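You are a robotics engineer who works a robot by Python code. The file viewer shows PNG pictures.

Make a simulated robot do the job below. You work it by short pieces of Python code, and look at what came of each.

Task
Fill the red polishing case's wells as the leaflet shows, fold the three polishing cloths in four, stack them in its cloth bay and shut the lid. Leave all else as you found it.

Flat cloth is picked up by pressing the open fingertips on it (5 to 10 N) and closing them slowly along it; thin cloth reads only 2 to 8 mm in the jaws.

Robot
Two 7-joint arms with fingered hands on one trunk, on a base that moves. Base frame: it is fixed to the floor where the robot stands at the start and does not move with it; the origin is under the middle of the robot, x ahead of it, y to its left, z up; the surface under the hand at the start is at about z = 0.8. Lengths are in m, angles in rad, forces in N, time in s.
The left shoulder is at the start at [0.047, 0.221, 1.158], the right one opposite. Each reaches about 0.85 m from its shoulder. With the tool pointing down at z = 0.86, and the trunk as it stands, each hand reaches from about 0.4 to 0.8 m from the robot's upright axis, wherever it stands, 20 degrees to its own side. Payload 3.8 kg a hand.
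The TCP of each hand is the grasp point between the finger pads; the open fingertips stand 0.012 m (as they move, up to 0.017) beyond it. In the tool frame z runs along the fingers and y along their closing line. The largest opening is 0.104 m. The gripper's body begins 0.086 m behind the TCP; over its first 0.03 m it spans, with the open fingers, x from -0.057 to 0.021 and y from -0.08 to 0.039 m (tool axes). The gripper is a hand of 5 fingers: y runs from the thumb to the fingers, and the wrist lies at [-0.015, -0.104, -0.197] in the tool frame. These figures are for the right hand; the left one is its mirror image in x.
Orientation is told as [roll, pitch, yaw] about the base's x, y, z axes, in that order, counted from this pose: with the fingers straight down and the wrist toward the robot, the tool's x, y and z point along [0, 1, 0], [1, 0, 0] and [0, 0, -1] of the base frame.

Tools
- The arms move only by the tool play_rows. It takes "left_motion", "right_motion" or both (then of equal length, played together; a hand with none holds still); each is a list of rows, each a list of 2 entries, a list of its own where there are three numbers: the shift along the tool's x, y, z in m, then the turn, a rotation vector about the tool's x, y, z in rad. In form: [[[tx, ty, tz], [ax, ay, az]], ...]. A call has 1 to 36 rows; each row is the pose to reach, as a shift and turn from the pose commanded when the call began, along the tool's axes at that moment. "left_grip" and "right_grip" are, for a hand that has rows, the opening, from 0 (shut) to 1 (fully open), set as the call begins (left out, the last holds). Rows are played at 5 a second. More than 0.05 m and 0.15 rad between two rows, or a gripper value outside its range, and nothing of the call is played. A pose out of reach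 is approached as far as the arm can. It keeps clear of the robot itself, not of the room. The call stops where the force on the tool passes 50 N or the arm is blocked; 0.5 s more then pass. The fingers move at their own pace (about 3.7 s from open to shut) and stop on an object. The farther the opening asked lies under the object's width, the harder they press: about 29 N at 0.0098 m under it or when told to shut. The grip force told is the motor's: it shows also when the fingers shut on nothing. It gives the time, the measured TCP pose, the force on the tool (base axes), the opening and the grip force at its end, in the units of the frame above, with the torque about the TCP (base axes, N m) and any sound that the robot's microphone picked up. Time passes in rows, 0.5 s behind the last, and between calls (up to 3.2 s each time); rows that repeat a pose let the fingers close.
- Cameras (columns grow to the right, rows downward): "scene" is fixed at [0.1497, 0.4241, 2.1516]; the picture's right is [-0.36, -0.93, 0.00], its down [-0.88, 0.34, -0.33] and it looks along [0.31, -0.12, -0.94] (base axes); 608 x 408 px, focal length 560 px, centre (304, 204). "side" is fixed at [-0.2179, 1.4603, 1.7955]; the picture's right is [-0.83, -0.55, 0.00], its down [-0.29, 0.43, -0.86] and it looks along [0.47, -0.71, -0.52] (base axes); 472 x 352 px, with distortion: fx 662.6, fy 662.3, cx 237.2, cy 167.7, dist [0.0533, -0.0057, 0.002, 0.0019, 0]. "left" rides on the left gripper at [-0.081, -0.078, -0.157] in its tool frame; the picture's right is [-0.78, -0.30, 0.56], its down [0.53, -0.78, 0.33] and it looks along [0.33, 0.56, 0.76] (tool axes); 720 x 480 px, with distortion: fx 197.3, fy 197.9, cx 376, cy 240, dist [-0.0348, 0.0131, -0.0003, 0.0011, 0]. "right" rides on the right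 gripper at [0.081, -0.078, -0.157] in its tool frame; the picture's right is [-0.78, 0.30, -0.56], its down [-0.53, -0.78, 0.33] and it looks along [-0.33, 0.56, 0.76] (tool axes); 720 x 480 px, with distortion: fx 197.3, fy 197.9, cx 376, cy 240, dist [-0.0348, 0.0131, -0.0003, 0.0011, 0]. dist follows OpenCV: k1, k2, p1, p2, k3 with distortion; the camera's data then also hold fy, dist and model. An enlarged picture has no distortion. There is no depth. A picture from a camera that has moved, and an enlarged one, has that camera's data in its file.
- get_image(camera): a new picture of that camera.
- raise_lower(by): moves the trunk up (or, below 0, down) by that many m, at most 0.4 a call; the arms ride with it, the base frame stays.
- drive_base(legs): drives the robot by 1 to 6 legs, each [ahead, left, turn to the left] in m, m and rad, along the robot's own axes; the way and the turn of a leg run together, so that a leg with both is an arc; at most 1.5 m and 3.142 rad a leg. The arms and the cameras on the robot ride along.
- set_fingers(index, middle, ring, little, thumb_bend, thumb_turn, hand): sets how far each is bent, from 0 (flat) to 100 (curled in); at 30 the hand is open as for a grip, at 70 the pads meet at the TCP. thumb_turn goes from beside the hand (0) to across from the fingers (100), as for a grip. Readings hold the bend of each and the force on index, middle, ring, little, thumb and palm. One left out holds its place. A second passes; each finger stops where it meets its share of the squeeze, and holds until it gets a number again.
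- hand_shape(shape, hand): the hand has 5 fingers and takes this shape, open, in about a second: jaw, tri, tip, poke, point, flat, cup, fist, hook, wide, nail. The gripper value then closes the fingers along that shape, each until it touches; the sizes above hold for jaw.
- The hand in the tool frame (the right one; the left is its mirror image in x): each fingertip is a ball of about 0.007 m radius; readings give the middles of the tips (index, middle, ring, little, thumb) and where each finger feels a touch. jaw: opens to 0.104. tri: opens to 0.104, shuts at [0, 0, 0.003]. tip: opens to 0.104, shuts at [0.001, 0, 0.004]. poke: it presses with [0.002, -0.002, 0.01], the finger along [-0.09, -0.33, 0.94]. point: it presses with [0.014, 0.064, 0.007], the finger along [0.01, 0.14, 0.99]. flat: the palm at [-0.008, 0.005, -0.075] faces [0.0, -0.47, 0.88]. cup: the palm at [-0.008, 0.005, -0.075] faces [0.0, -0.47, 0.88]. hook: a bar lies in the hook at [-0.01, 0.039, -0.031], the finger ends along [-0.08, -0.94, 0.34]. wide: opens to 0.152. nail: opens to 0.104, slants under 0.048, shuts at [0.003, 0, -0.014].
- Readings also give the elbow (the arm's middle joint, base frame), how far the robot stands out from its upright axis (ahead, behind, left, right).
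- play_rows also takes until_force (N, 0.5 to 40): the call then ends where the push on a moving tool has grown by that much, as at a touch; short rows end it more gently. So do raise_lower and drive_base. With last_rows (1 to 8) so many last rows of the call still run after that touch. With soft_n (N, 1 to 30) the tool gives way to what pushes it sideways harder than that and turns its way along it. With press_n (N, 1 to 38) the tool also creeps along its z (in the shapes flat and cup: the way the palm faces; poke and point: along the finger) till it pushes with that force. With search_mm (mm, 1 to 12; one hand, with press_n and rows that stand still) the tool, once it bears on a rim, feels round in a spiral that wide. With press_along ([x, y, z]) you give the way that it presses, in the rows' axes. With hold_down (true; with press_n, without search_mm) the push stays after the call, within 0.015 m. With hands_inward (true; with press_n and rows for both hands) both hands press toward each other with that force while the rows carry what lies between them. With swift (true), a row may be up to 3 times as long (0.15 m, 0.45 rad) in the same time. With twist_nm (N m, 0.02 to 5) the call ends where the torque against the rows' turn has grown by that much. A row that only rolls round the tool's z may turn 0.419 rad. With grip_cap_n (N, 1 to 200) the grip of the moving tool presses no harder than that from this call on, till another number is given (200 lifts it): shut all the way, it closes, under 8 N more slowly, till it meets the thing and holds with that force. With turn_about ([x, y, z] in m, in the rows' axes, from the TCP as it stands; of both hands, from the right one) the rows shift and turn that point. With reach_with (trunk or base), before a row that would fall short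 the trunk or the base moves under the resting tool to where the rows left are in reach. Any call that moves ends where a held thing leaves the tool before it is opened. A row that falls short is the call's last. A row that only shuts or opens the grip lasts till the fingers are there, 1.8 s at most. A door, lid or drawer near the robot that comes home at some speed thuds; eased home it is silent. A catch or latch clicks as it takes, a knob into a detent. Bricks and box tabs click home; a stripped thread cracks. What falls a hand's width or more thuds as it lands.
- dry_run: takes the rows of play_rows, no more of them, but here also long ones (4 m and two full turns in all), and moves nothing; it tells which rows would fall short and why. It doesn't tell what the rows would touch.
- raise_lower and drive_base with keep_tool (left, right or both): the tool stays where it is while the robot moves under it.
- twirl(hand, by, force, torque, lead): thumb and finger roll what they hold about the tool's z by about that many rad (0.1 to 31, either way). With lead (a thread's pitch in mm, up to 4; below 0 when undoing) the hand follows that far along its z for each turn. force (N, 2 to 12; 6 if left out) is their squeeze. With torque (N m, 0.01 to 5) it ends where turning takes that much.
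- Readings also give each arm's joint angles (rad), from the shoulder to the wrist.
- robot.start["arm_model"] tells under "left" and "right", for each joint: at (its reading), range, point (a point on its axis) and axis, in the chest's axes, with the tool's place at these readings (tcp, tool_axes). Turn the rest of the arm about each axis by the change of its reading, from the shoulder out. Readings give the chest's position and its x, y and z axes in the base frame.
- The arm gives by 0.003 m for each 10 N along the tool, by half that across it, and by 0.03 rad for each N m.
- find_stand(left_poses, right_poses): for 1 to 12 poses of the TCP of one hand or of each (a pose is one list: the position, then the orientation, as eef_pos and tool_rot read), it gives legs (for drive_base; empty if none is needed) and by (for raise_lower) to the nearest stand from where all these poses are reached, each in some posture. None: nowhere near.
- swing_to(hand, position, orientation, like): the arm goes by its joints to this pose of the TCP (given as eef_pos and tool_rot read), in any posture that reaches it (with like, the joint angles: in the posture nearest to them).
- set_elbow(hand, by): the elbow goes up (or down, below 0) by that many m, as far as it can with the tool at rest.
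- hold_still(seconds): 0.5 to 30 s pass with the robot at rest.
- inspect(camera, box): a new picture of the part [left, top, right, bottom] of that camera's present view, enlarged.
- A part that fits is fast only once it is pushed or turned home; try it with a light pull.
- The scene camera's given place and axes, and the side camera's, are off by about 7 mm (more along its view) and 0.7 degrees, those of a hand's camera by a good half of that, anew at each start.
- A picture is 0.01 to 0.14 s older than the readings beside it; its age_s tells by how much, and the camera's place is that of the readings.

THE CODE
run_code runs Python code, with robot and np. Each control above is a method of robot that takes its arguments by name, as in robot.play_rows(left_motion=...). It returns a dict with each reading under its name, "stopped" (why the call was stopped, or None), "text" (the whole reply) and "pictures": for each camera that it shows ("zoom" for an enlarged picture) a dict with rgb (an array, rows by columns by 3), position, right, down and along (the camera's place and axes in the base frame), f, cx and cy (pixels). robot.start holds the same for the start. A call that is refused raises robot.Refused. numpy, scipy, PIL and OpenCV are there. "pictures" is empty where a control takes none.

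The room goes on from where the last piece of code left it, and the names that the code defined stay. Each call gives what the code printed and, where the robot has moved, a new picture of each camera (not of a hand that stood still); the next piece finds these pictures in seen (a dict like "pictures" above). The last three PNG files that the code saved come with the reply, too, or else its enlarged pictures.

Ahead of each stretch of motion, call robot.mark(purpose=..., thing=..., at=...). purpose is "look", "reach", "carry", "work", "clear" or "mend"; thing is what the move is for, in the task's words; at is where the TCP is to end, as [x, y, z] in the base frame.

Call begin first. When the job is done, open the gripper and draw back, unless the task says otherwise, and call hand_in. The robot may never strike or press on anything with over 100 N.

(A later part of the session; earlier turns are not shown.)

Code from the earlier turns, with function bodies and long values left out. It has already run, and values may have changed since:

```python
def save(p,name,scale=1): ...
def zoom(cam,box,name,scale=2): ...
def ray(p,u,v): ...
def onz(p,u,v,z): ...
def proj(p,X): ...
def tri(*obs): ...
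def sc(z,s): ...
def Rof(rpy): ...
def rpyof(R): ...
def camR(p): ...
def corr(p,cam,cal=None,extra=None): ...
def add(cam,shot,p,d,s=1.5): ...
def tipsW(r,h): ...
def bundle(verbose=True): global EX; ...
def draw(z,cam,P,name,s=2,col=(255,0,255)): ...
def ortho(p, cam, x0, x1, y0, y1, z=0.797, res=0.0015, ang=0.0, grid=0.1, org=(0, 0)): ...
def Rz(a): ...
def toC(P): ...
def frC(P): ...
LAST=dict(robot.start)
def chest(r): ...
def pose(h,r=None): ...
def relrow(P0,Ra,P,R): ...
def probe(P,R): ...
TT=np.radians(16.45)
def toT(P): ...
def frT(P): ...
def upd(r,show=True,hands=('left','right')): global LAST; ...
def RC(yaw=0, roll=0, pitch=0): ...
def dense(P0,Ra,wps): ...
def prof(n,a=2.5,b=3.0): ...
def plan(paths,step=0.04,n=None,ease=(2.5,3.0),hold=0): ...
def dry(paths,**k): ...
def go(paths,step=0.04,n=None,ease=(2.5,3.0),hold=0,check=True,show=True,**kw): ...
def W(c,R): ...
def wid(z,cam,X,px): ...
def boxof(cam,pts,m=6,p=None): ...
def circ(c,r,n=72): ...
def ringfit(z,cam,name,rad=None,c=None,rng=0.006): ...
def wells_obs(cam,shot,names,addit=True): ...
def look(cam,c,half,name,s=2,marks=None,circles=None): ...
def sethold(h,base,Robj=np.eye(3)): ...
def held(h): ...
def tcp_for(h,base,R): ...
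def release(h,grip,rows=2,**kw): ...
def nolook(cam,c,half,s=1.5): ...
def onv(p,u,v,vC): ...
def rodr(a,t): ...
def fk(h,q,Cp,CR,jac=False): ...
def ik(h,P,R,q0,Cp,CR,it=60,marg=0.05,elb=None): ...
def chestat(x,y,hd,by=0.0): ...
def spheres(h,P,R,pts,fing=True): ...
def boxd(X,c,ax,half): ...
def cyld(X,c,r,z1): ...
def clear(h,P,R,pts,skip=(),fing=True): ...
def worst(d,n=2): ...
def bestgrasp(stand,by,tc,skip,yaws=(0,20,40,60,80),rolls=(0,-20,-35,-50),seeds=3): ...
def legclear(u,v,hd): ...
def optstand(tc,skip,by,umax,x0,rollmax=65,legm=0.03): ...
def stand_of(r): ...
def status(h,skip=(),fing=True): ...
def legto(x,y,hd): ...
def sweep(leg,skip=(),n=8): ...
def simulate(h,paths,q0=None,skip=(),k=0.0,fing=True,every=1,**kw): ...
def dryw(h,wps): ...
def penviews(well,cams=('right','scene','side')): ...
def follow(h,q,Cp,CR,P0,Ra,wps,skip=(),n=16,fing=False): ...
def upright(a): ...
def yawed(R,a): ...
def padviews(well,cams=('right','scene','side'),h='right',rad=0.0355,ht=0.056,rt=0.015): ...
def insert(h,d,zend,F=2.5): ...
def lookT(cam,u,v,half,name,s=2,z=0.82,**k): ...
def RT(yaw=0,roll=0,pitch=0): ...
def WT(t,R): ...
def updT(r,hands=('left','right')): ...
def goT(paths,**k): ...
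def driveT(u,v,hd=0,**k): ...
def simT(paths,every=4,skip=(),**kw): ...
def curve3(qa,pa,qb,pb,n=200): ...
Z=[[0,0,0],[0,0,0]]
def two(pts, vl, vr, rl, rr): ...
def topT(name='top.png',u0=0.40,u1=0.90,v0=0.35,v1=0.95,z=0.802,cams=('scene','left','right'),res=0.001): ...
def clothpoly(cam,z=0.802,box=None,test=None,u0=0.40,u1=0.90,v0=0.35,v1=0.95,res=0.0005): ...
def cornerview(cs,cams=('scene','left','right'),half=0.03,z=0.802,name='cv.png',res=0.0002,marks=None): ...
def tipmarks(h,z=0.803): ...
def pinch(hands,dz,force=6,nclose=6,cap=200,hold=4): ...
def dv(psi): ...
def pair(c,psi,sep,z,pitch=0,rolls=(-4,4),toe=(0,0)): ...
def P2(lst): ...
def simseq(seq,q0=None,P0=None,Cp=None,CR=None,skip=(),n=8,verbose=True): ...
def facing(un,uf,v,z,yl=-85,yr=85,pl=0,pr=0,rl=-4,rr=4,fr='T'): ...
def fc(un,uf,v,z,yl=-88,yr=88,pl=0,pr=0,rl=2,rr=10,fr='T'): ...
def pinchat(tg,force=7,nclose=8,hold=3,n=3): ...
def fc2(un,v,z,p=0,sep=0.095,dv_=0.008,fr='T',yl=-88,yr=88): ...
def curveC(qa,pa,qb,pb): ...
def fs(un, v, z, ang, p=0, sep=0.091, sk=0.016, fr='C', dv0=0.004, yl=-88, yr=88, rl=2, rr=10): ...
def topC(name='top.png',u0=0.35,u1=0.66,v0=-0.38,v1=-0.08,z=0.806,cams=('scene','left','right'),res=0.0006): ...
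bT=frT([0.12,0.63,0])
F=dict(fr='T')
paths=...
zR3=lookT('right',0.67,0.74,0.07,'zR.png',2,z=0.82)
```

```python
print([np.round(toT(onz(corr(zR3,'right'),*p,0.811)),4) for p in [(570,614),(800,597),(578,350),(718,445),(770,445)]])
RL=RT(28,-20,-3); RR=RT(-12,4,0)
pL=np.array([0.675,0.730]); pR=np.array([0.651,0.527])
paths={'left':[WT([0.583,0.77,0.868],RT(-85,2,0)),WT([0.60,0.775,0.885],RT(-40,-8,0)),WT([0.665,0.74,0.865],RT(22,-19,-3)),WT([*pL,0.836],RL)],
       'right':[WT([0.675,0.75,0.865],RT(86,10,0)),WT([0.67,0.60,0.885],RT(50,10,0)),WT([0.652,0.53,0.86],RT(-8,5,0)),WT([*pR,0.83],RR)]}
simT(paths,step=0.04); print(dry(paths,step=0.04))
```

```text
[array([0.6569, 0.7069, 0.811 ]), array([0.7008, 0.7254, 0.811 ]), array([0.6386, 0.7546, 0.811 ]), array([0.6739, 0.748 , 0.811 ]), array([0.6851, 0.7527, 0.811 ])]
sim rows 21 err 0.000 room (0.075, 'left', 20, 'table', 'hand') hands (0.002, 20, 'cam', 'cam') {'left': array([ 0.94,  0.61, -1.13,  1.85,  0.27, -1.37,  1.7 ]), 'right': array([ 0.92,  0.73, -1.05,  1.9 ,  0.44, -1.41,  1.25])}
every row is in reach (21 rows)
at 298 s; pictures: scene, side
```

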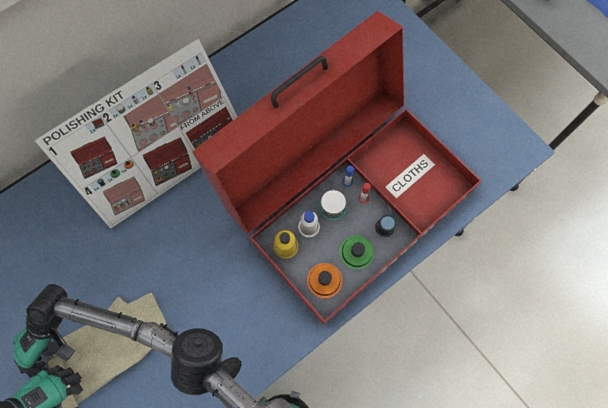

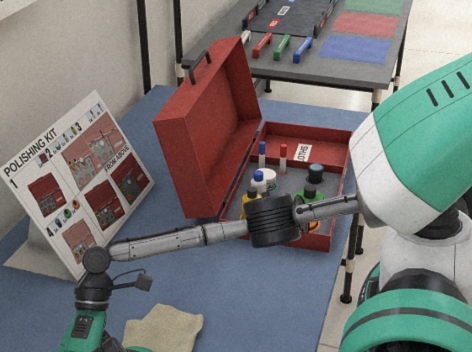

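```python
RR=RT(-6,12,-1); pL=np.array([0.675,0.728])
paths={'left':[WT([0.583,0.77,0.868],RT(-85,2,0)),WT([0.60,0.775,0.885],RT(-40,-8,0)),WT([0.665,0.738,0.865],RT(22,-19,-3)),WT([*pL,0.836],RL)],
       'right':[WT([0.675,0.75,0.865],RT(86,10,0)),WT([0.67,0.60,0.885],RT(50,12,0)),WT([0.652,0.53,0.86],RT(-2,12,0)),WT([*pR,0.83],RR)]}
simT(paths,step=0.04)
robot.mark(purpose='reach',thing='beige polishing cloth, the two corners of its upper layer',at=list(frT([*pL,0.836])))
r=goT(paths,step=0.04,left_grip=0.23,right_grip=0.30)
zL4=lookT('left',*pL,0.05,'zL4.png',1.5,z=0.81,marks=tipmarks('left',0.811))
zR4=lookT('right',*pR,0.05,'zR4.png',1.5,z=0.81,marks=tipmarks('right',0.804))
zR5=lookT('right',*pL,0.05,'zR5.png',1.5,z=0.81,marks=tipmarks('left',0.811))
```

```text
sim rows 21 err 0.000 room (0.075, 'left', 20, 'table', 'hand') hands (0.023, 2, 'fing', 'fing') {'left': array([ 0.94,  0.6 , -1.13,  1.84,  0.27, -1.37,  1.7 ]), 'right': array([ 0.83,  0.82, -0.98,  1.94,  0.52, -1.18,  1.19])}
t=302.5 stopped=None
 left T[0.6745 0.7292 0.8357] rot[-20.   -2.7  29.4] F[-0.3 -0.2  0.3] w=0.0239 ff=0.0 [0.0, 0.0, 0.1, 0.1, 0.1, 0.0] elb[0.35 1.02 0.99] q[ 0.92  0.6  -1.1   1.85  0.26 -1.38  1.69]
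 right T[0.6541 0.5241 0.8322] rot[12. -1. -6.] F[-0.3  0.1  0. ] w=0.0327 ff=0.1 [0.0, 0.1, 0.1, 0.0, 0.1, 0.1] elb[0.33 0.23 1.01] q[ 0.87  0.84 -1.01  1.94  0.54 -1.16  1.2 ]
at 302 s; pictures: scene, right, left, side, zL4.png, zR4.png, zR5.png
```

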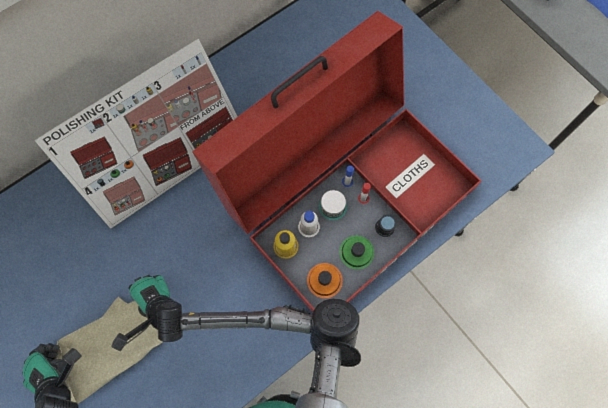

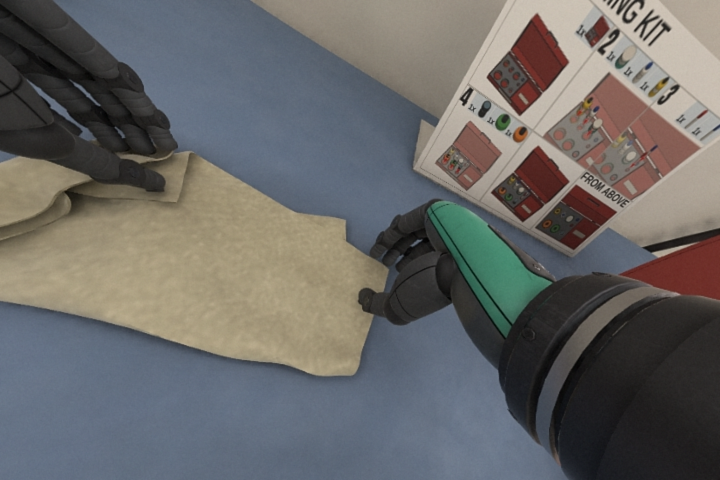

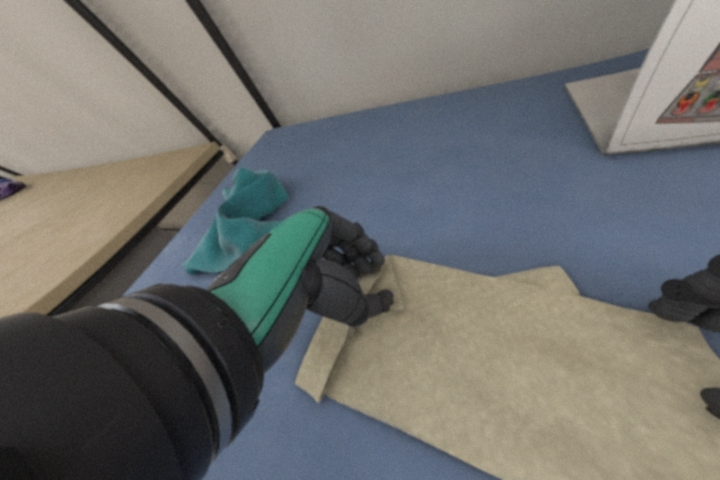

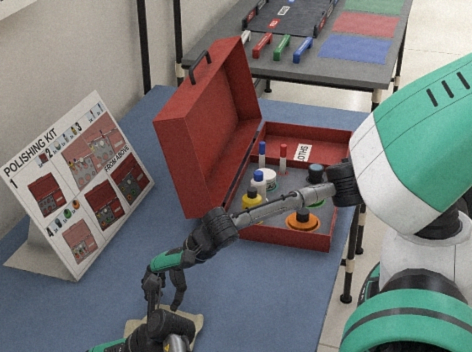

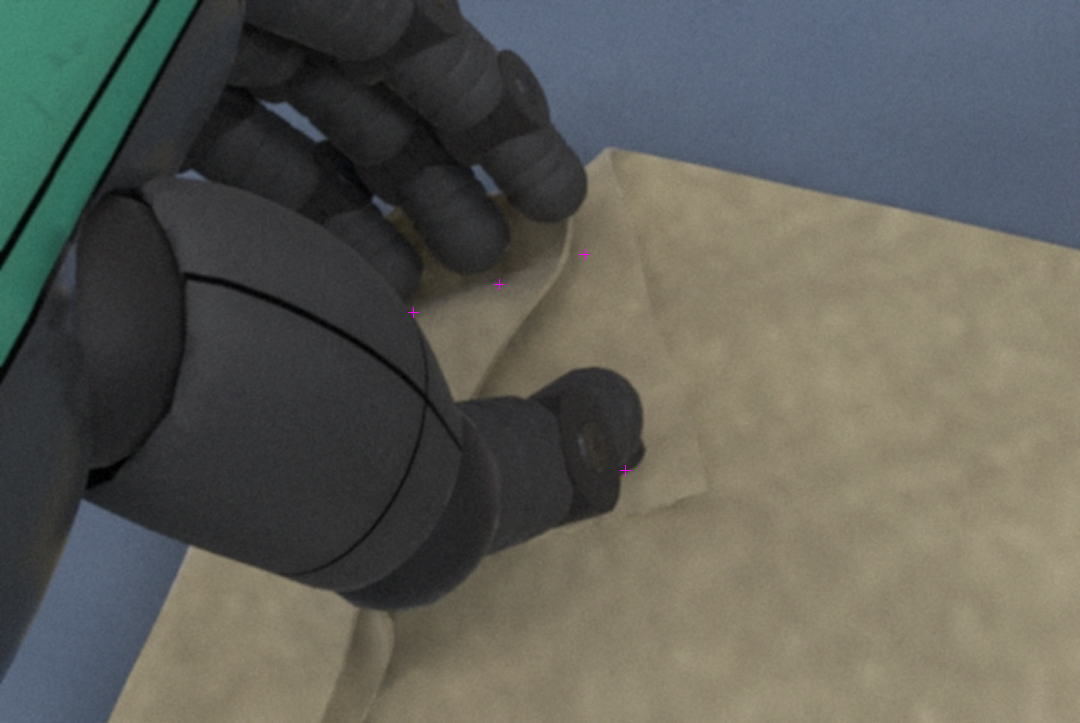

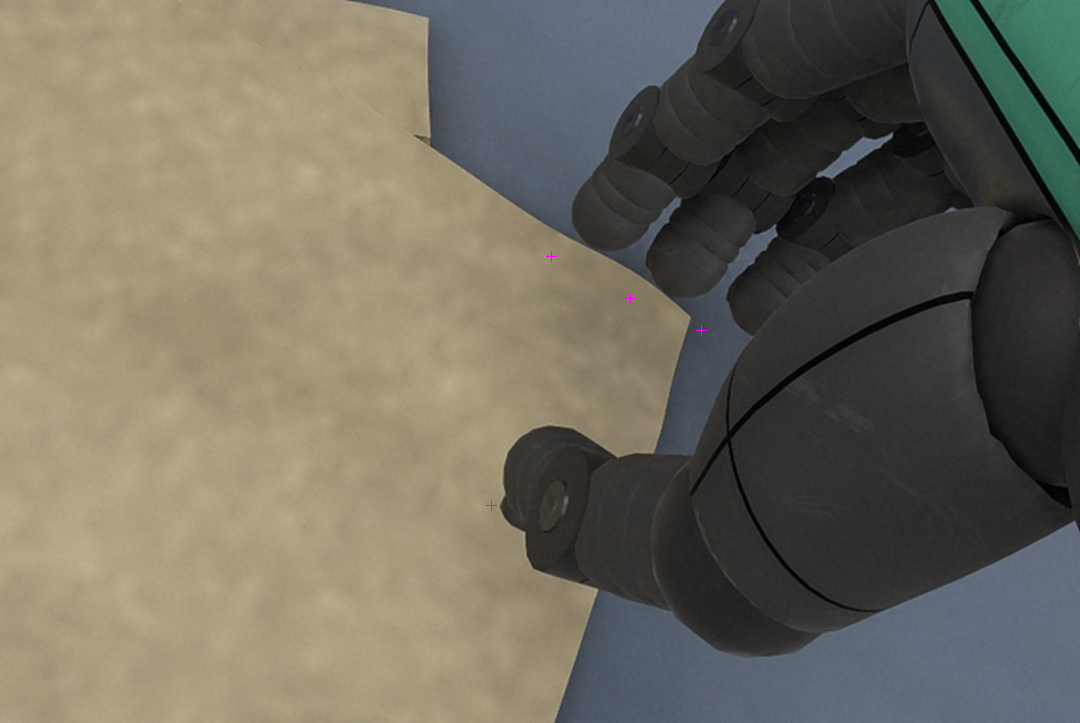

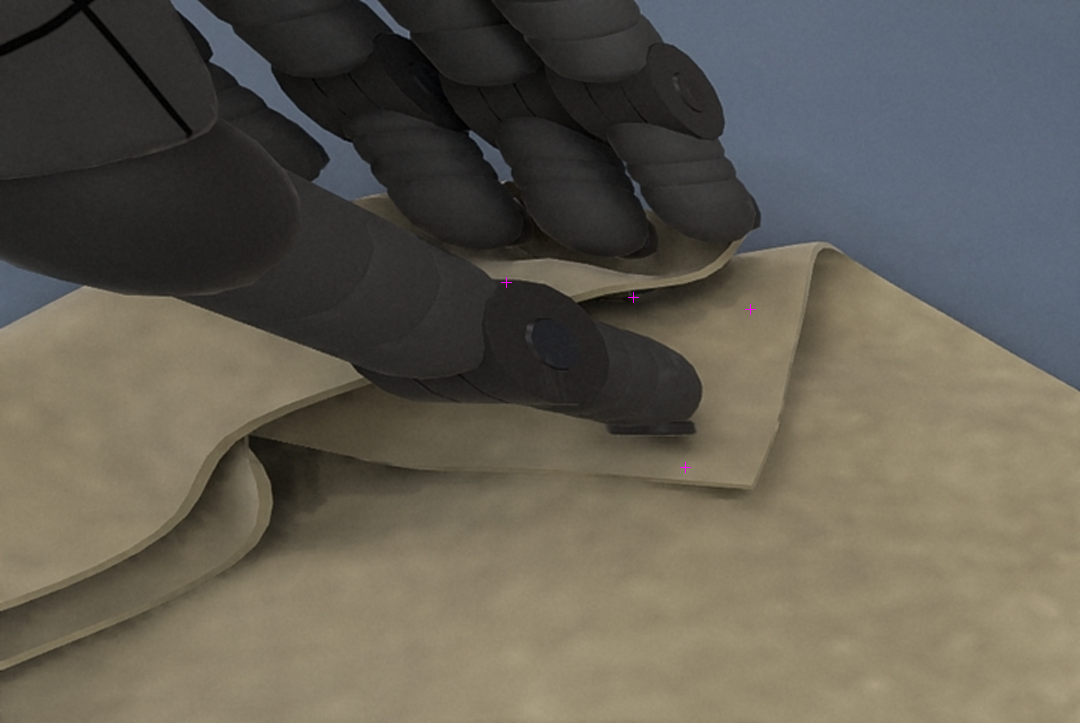

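```python
updT(robot.hand_shape(shape='tip',hand='left'),('left',))
RL=RT(26,-18,0); pL=np.array([0.677,0.7275])
r=goT({'left':[WT([*pL,0.832],RL)]},n=3,hold=7,left_grip=0.22)
zR5=lookT('right',*pL,0.04,'zR5.png',1.5,z=0.81,marks=tipmarks('left',0.811)[[0,3]])
zL4=lookT('left',*pL,0.04,'zL4.png',1.5,z=0.81,marks=tipmarks('left',0.811)[[0,3]])
print(toT(tipsW(LAST,'left')))
```

```text
t=303.4 stopped=None
 left T[0.6746 0.7291 0.8359] rot[-20.   -2.7  29.4] F[-0.5 -0.2  0.3] w=0.0999 ff=0.0 [0.1, 0.0, 0.0, 0.0, 0.0, 0.0] elb[0.35 1.02 0.99] q[ 0.92  0.6  -1.1   1.85  0.26 -1.39  1.69]
t=305.9 stopped=None
 left T[0.6768 0.7278 0.8322] rot[-17.9  -0.3  25.8] F[-0.2 -0.   0.5] w=0.0104 ff=1.7 [0.1, 0.2, 0.0, 0.0, 0.0, 0.0] elb[0.36 1.01 0.99] q[ 0.95  0.59 -1.1   1.81  0.35 -1.36  1.6 ]
  * left_mean force: [-0.33, -0.15, 0.44]
  * right_mean force: [-0.07, -0.2, 0.17]
[[0.6817 0.7266 0.8299]
 [0.6633 0.7497 0.8825]
 [0.6522 0.7641 0.8854]
 [0.6461 0.7757 0.8845]
 [0.6645 0.7206 0.8302]]
at 306 s; pictures: scene, left, side, zR5.png, zL4.png
```

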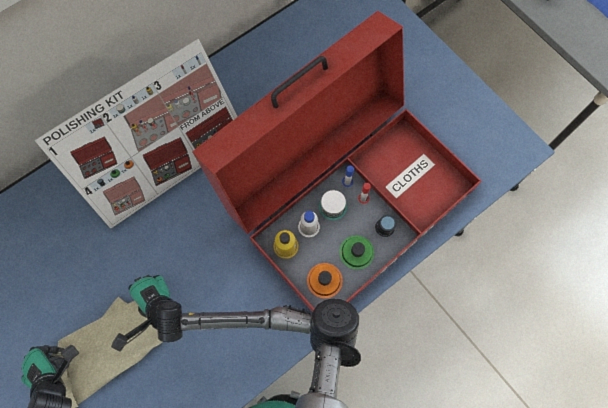

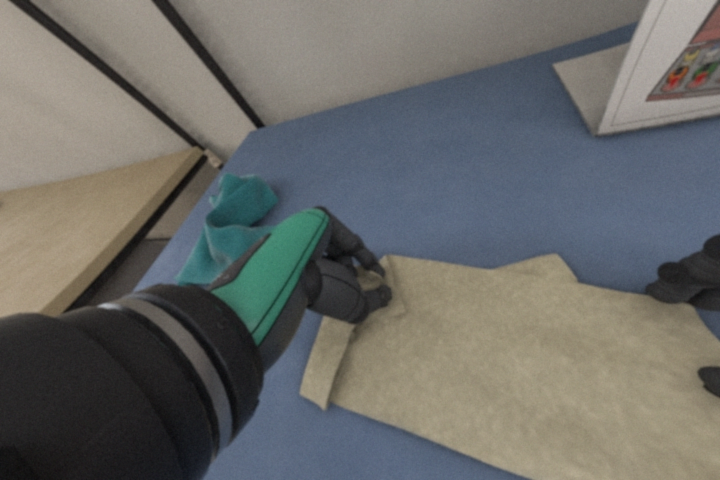

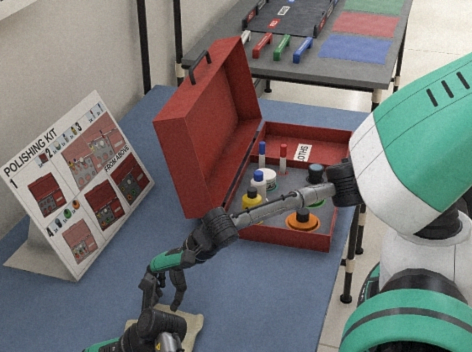

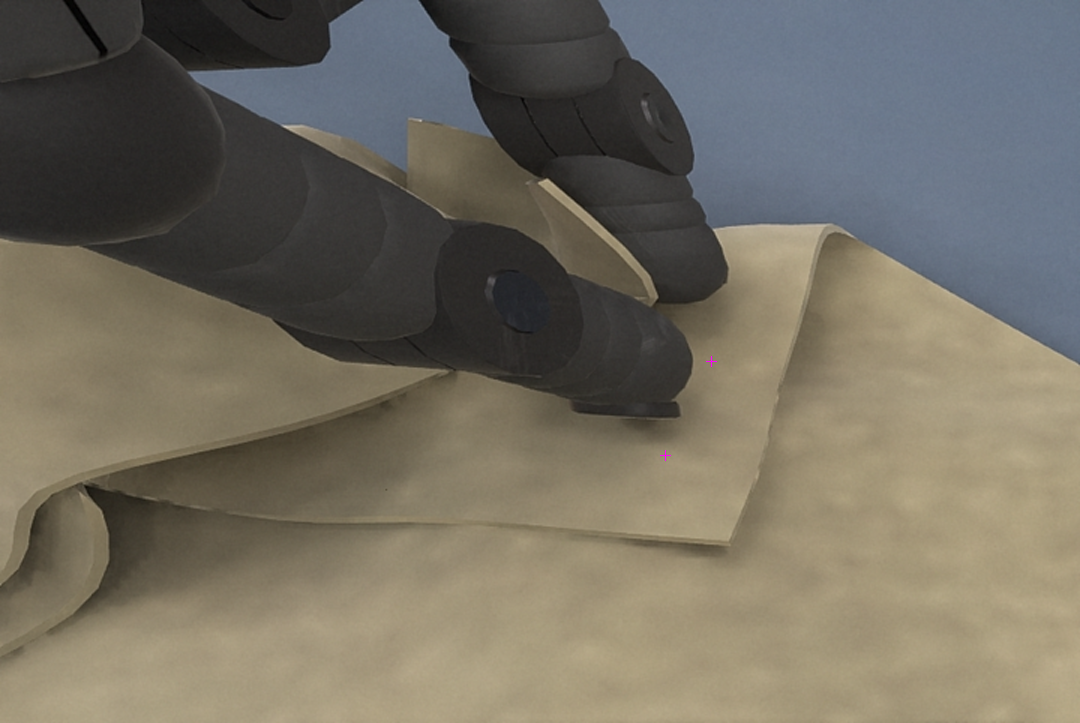

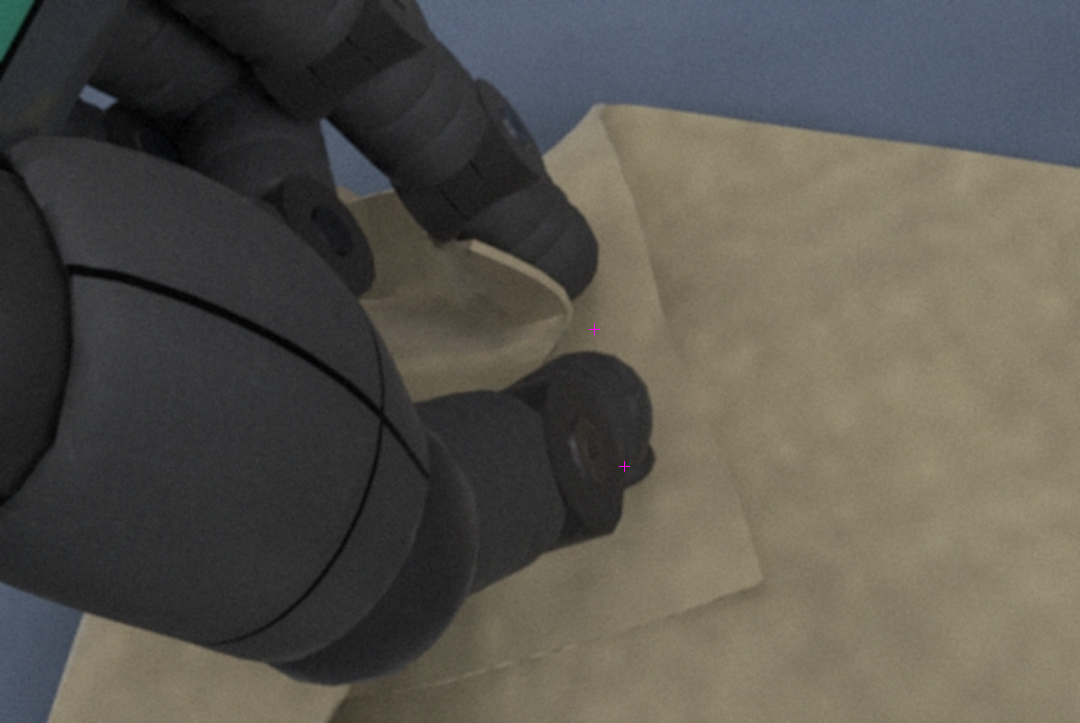

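```python
RL=RT(20,-18,0); pL=np.array([0.679,0.7245])
r=goT({'left':[WT([*pL,0.829],RL)]},n=2,hold=2,left_grip=0.25)
zR5=lookT('right',*pL,0.04,'zR5.png',1.5,z=0.81,marks=tipmarks('left',0.811)[[0,3]])
zL4=lookT('left',*pL,0.04,'zL4.png',1.5,z=0.81,marks=tipmarks('left',0.811)[[0,3]])
print(toT(tipsW(LAST,'left')))
```

```text
t=307.3 stopped=None
 left T[0.6794 0.7245 0.8291] rot[-18.    0.2  20. ] F[-0.4  0.1  0.5] w=0.0256 ff=0.0 [0.1, 0.1, 0.0, 0.0, 0.1, 0.1] elb[0.35 1.02 0.99] q[ 0.95  0.61 -1.1   1.79  0.4  -1.27  1.5 ]
  * left_mean force: [-0.18, -0.18, 0.24]
  * right_mean force: [-0.1, -0.26, 0.13]
[[0.6981 0.7305 0.8248]
 [0.6689 0.7449 0.8711]
 [0.6589 0.7598 0.8736]
 [0.6541 0.7732 0.8766]
 [0.6603 0.7171 0.827 ]]
at 307 s; pictures: scene, left, side, zR5.png, zL4.png
```

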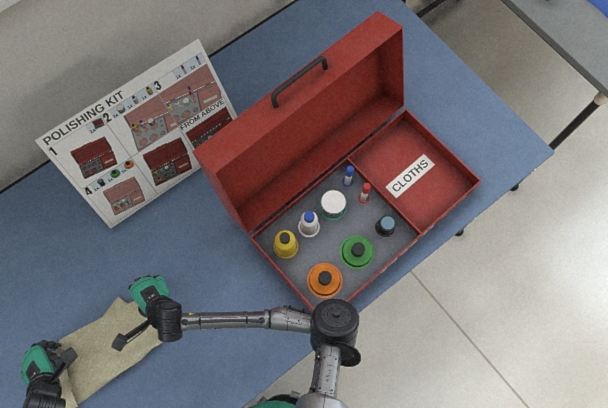

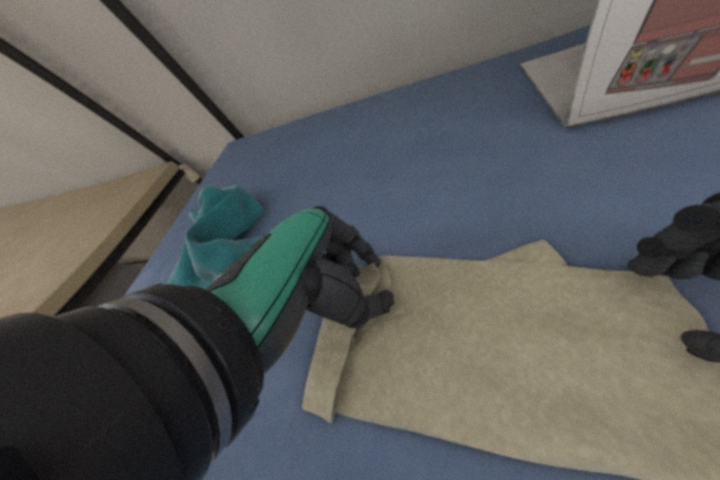

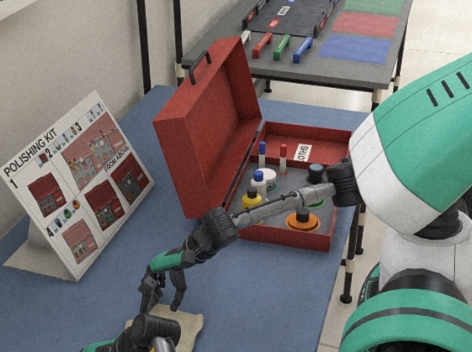

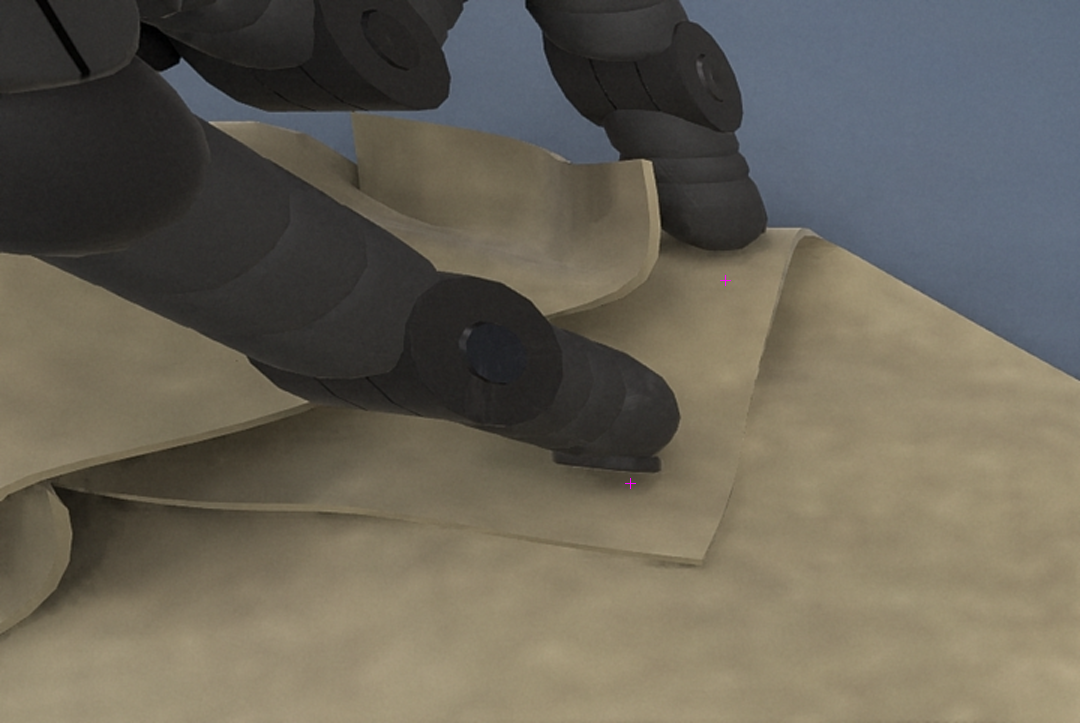

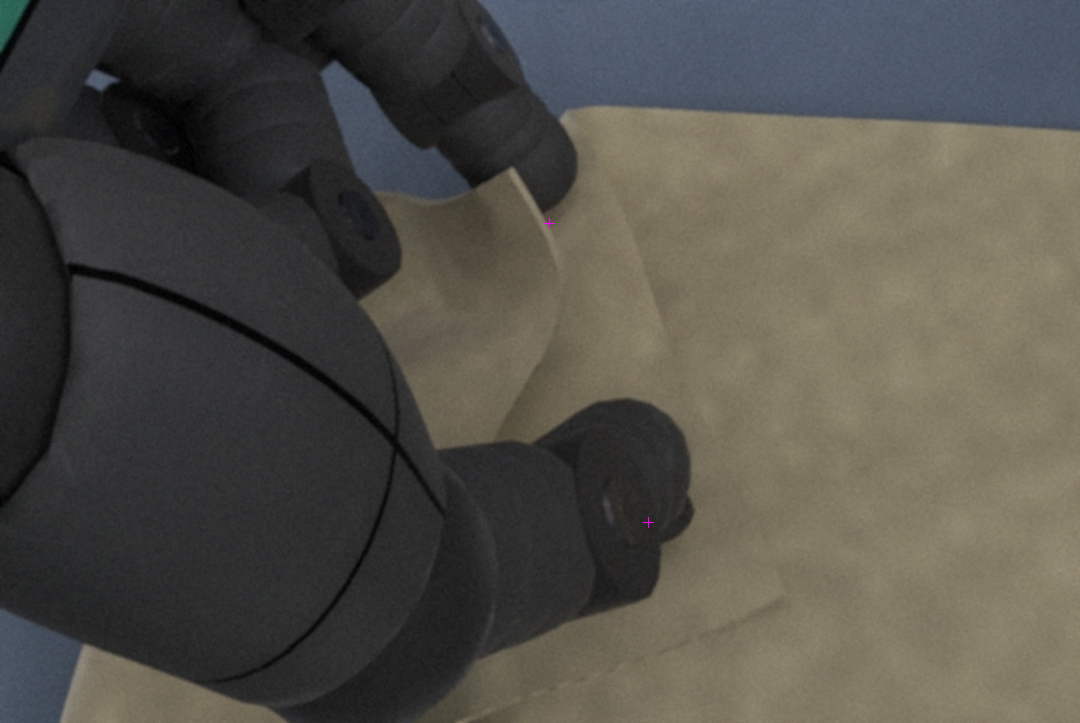

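```python
r=pinchat({'left':WT([0.679,0.7245,0.822],RT(20,-18,-6)),'right':WT([0.651,0.524,0.8185],RR)},force=5,nclose=6)
zR5=lookT('right',*pL,0.04,'zR5.png',1.5,z=0.81)
zL4=lookT('left',*pL,0.04,'zL4.png',1.5,z=0.81)
zR4=lookT('right',*pR,0.04,'zR4.png',1.0,z=0.81)
```

```text
t=309.0 stopped=None
 left T[0.679  0.723  0.8196] rot[-18.5  -5.7  22.1] F[-1.3  1.   4.9] w=0.0241 ff=0.2 [0.0, 0.1, 0.1, 0.0, 0.1, 0.1] elb[0.35 1.02 0.98] q[ 0.91  0.6  -1.13  1.81  0.22 -1.26  1.59]
 right T[0.6514 0.5256 0.8153] rot[12.  -1.5 -6.4] F[ 1.  -1.3  7.3] w=0.0315 ff=0.1 [0.0, 0.0, 0.0, 0.0, 0.0, 0.1] elb[0.32 0.23 1.  ] q[ 0.84  0.83 -1.03  1.92  0.49 -1.14  1.22]
  * left_mean force: [-1.21, 0.32, 4.28]
  * right_mean force: [1.1, -0.78, 6.04]
t=312.0 stopped=None
 left T[0.6794 0.722  0.8178] rot[-18.6  -5.8  21.9] F[-1.2 -1.   4.7] w=0.0000 ff=29.2 [0.1, 0.0, 0.1, 0.0, 0.1, 0.0] elb[0.35 1.02 0.98] q[ 0.9   0.6  -1.13  1.81  0.22 -1.26  1.6 ]
 right T[0.6506 0.5259 0.8158] rot[11.9 -1.1 -6.4] F[0.  0.  5.9] w=0.0000 ff=28.5 [0.1, 0.0, 0.1, 0.1, 0.0, 0.0] elb[0.32 0.23 1.  ] q[ 0.84  0.83 -1.02  1.92  0.5  -1.14  1.22]
  * left_mean force: [-0.81, -1.42, 4.66]
  * right_mean force: [-0.32, 0.56, 5.2]
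left [[-0.0019, 0.0043, 0.0041], [0.0078, -0.0019, -0.0589], [0.0248, -0.0037, -0.065], [0.038, -0.0052, -0.0702], [-0.0008, -0.0038, 0.0045]]
right [[0.006, 0.0015, 0.0037], [-0.0075, 0.0034, 0.0042], [-0.0278, 0.0, -0.0011], [-0.0434, 0.0023, -0.013], [0.0012, -0.0099, 0.004]]
at 312 s; pictures: scene, right, left, side, zR5.png, zL4.png, zR4.png
```

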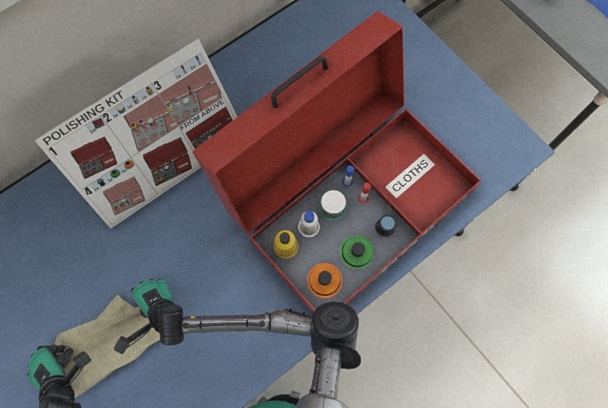

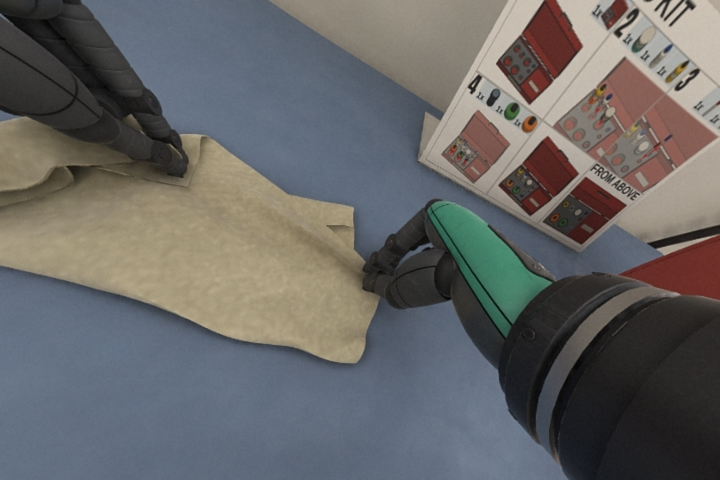

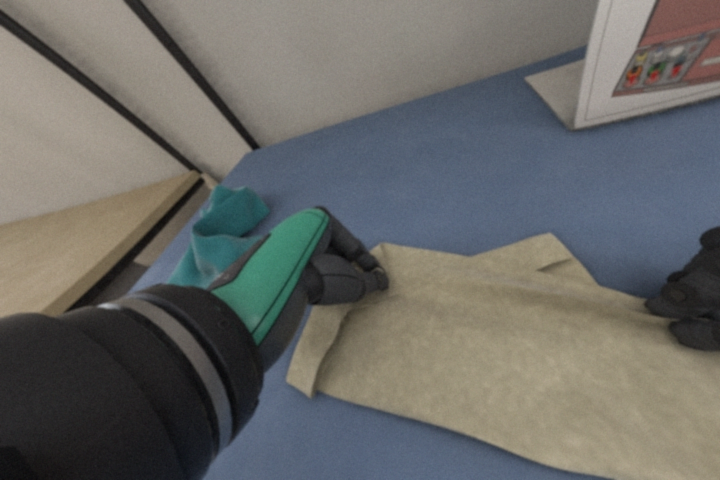

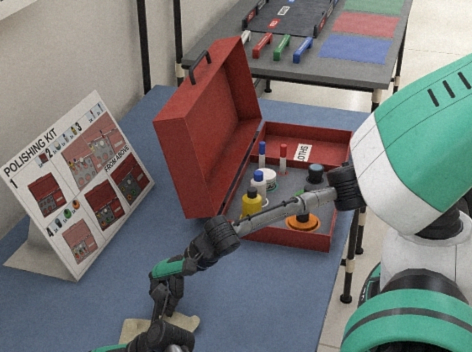

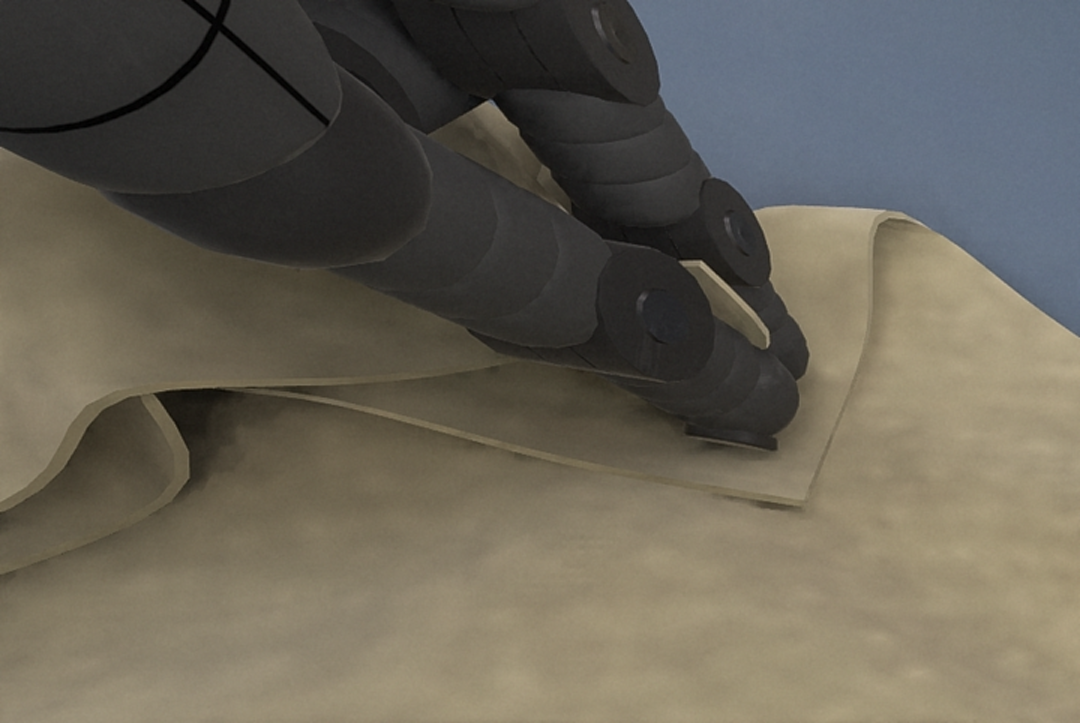

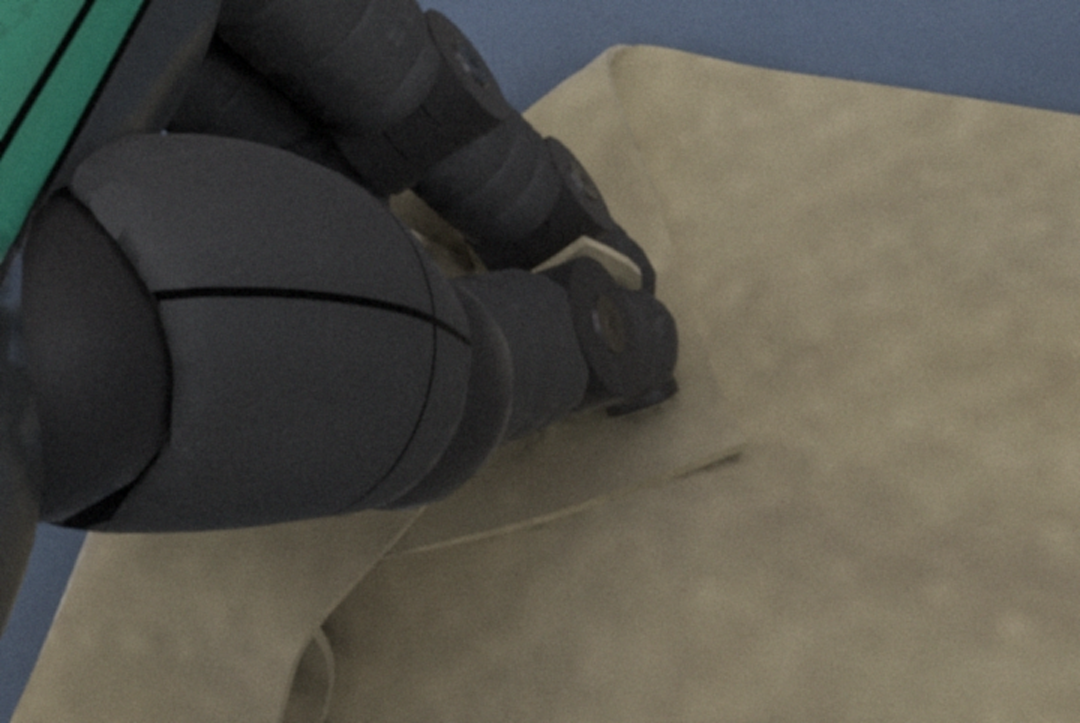

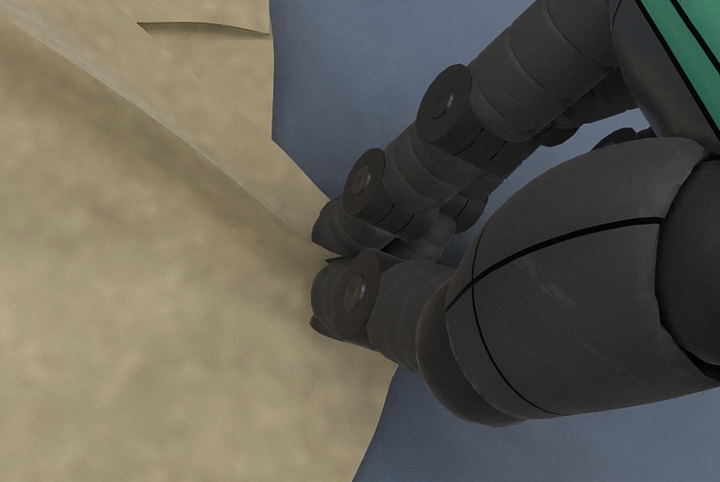

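```python
robot.mark(purpose='mend',thing='beige polishing cloth, unroll its turned-back end',at=list(frT([0.69,0.81,0.84])))
r=goT({'left':[WT([0.681,0.735,0.845],RT(20,-18,-4)),WT([0.686,0.775,0.858],RT(12,-14,0)),WT([0.69,0.81,0.84],RT(5,-8,0))]},step=0.018)
zR5=lookT('right',0.68,0.77,0.07,'zR5.png',1.5,z=0.82)
zL4=lookT('left',0.68,0.77,0.07,'zL4.png',1.5,z=0.82)
```

```text
t=315.3 stopped=None
 left T[0.6917 0.8108 0.8368] rot[-7.9  0.2  5. ] F[-0.3 -0.1  0.2] w=0.0000 ff=28.8 [0.0, 0.0, 0.0, 0.0, 0.0, 0.0] elb[0.34 1.06 1.03] q[ 1.02  0.79 -1.08  1.75  0.65 -1.14  1.04]
at 315 s; pictures: scene, left, side, zR5.png, zL4.png
```

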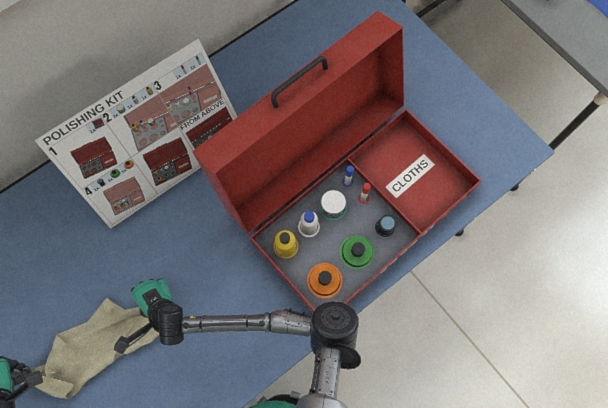

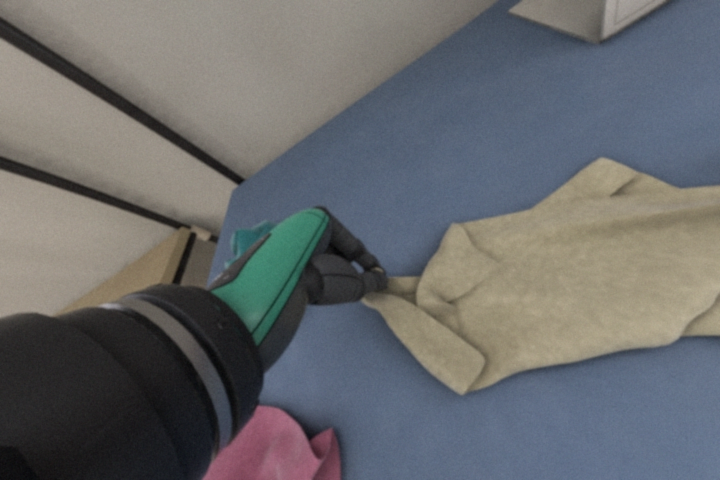

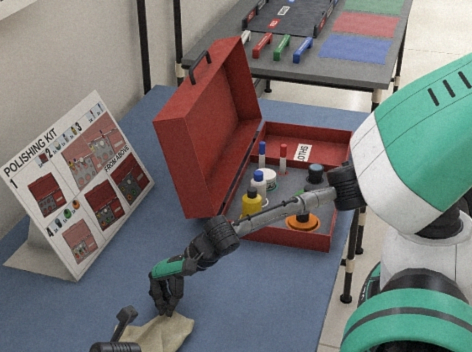

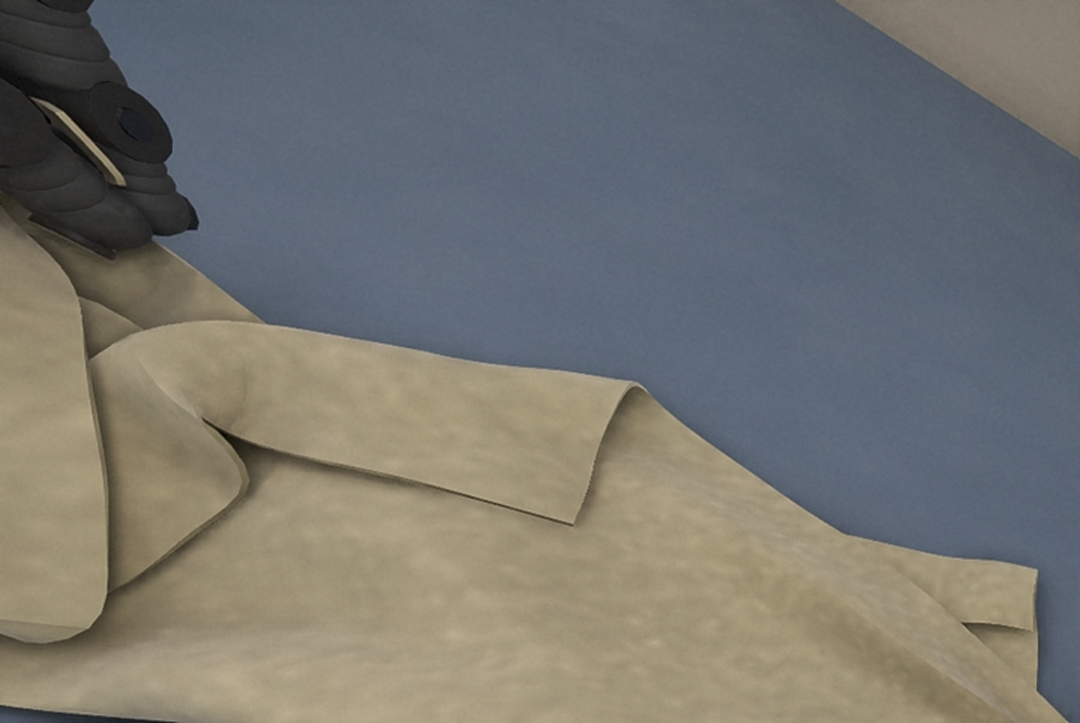

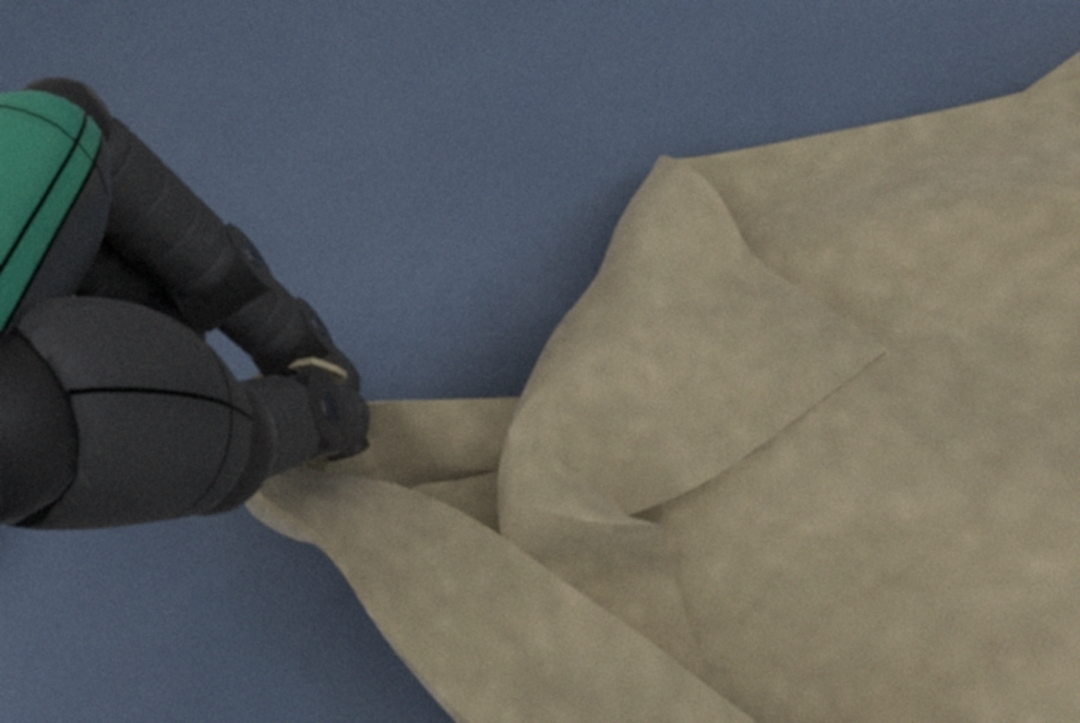

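```python
qL,qR=corr(zL4,'left'),corr(zR5,'right')
for nm,a,b in [('tip',(885,353),(575,523)),('crest0',(668,160),(632,383)),('hemkink',(632,513),(203,418))]:
    X,e=tri((qL,*a),(qR,*b)); print(nm,np.round(toT(X),4),np.round(e,4))
print(curve3(qR,[(560,372),(450,358),(330,333),(230,320),(150,330)],qL,[(668,158),(620,220),(595,285),(550,335),(520,400),(500,470),(500,530)]))
topT(u0=0.55,u1=0.76,v0=0.52,v1=0.84,res=0.0005,z=0.812)
```

```text
tip [0.6704 0.7053 0.8153] [0.0003 0.0003]
crest0 [0.7248 0.7232 0.8183] [0.0005 0.0005]
hemkink [0.6535 0.7593 0.8299] [0.0009 0.0009]
[[0.7162 0.7379 0.8182 0.    ]
 [0.6999 0.7513 0.8239 0.0001]
 [0.6879 0.7655 0.8289 0.    ]
 [0.6772 0.7732 0.8329 0.    ]
 [0.6676 0.78   0.8314 0.0001]]
at 315 s; pictures: top.png
```

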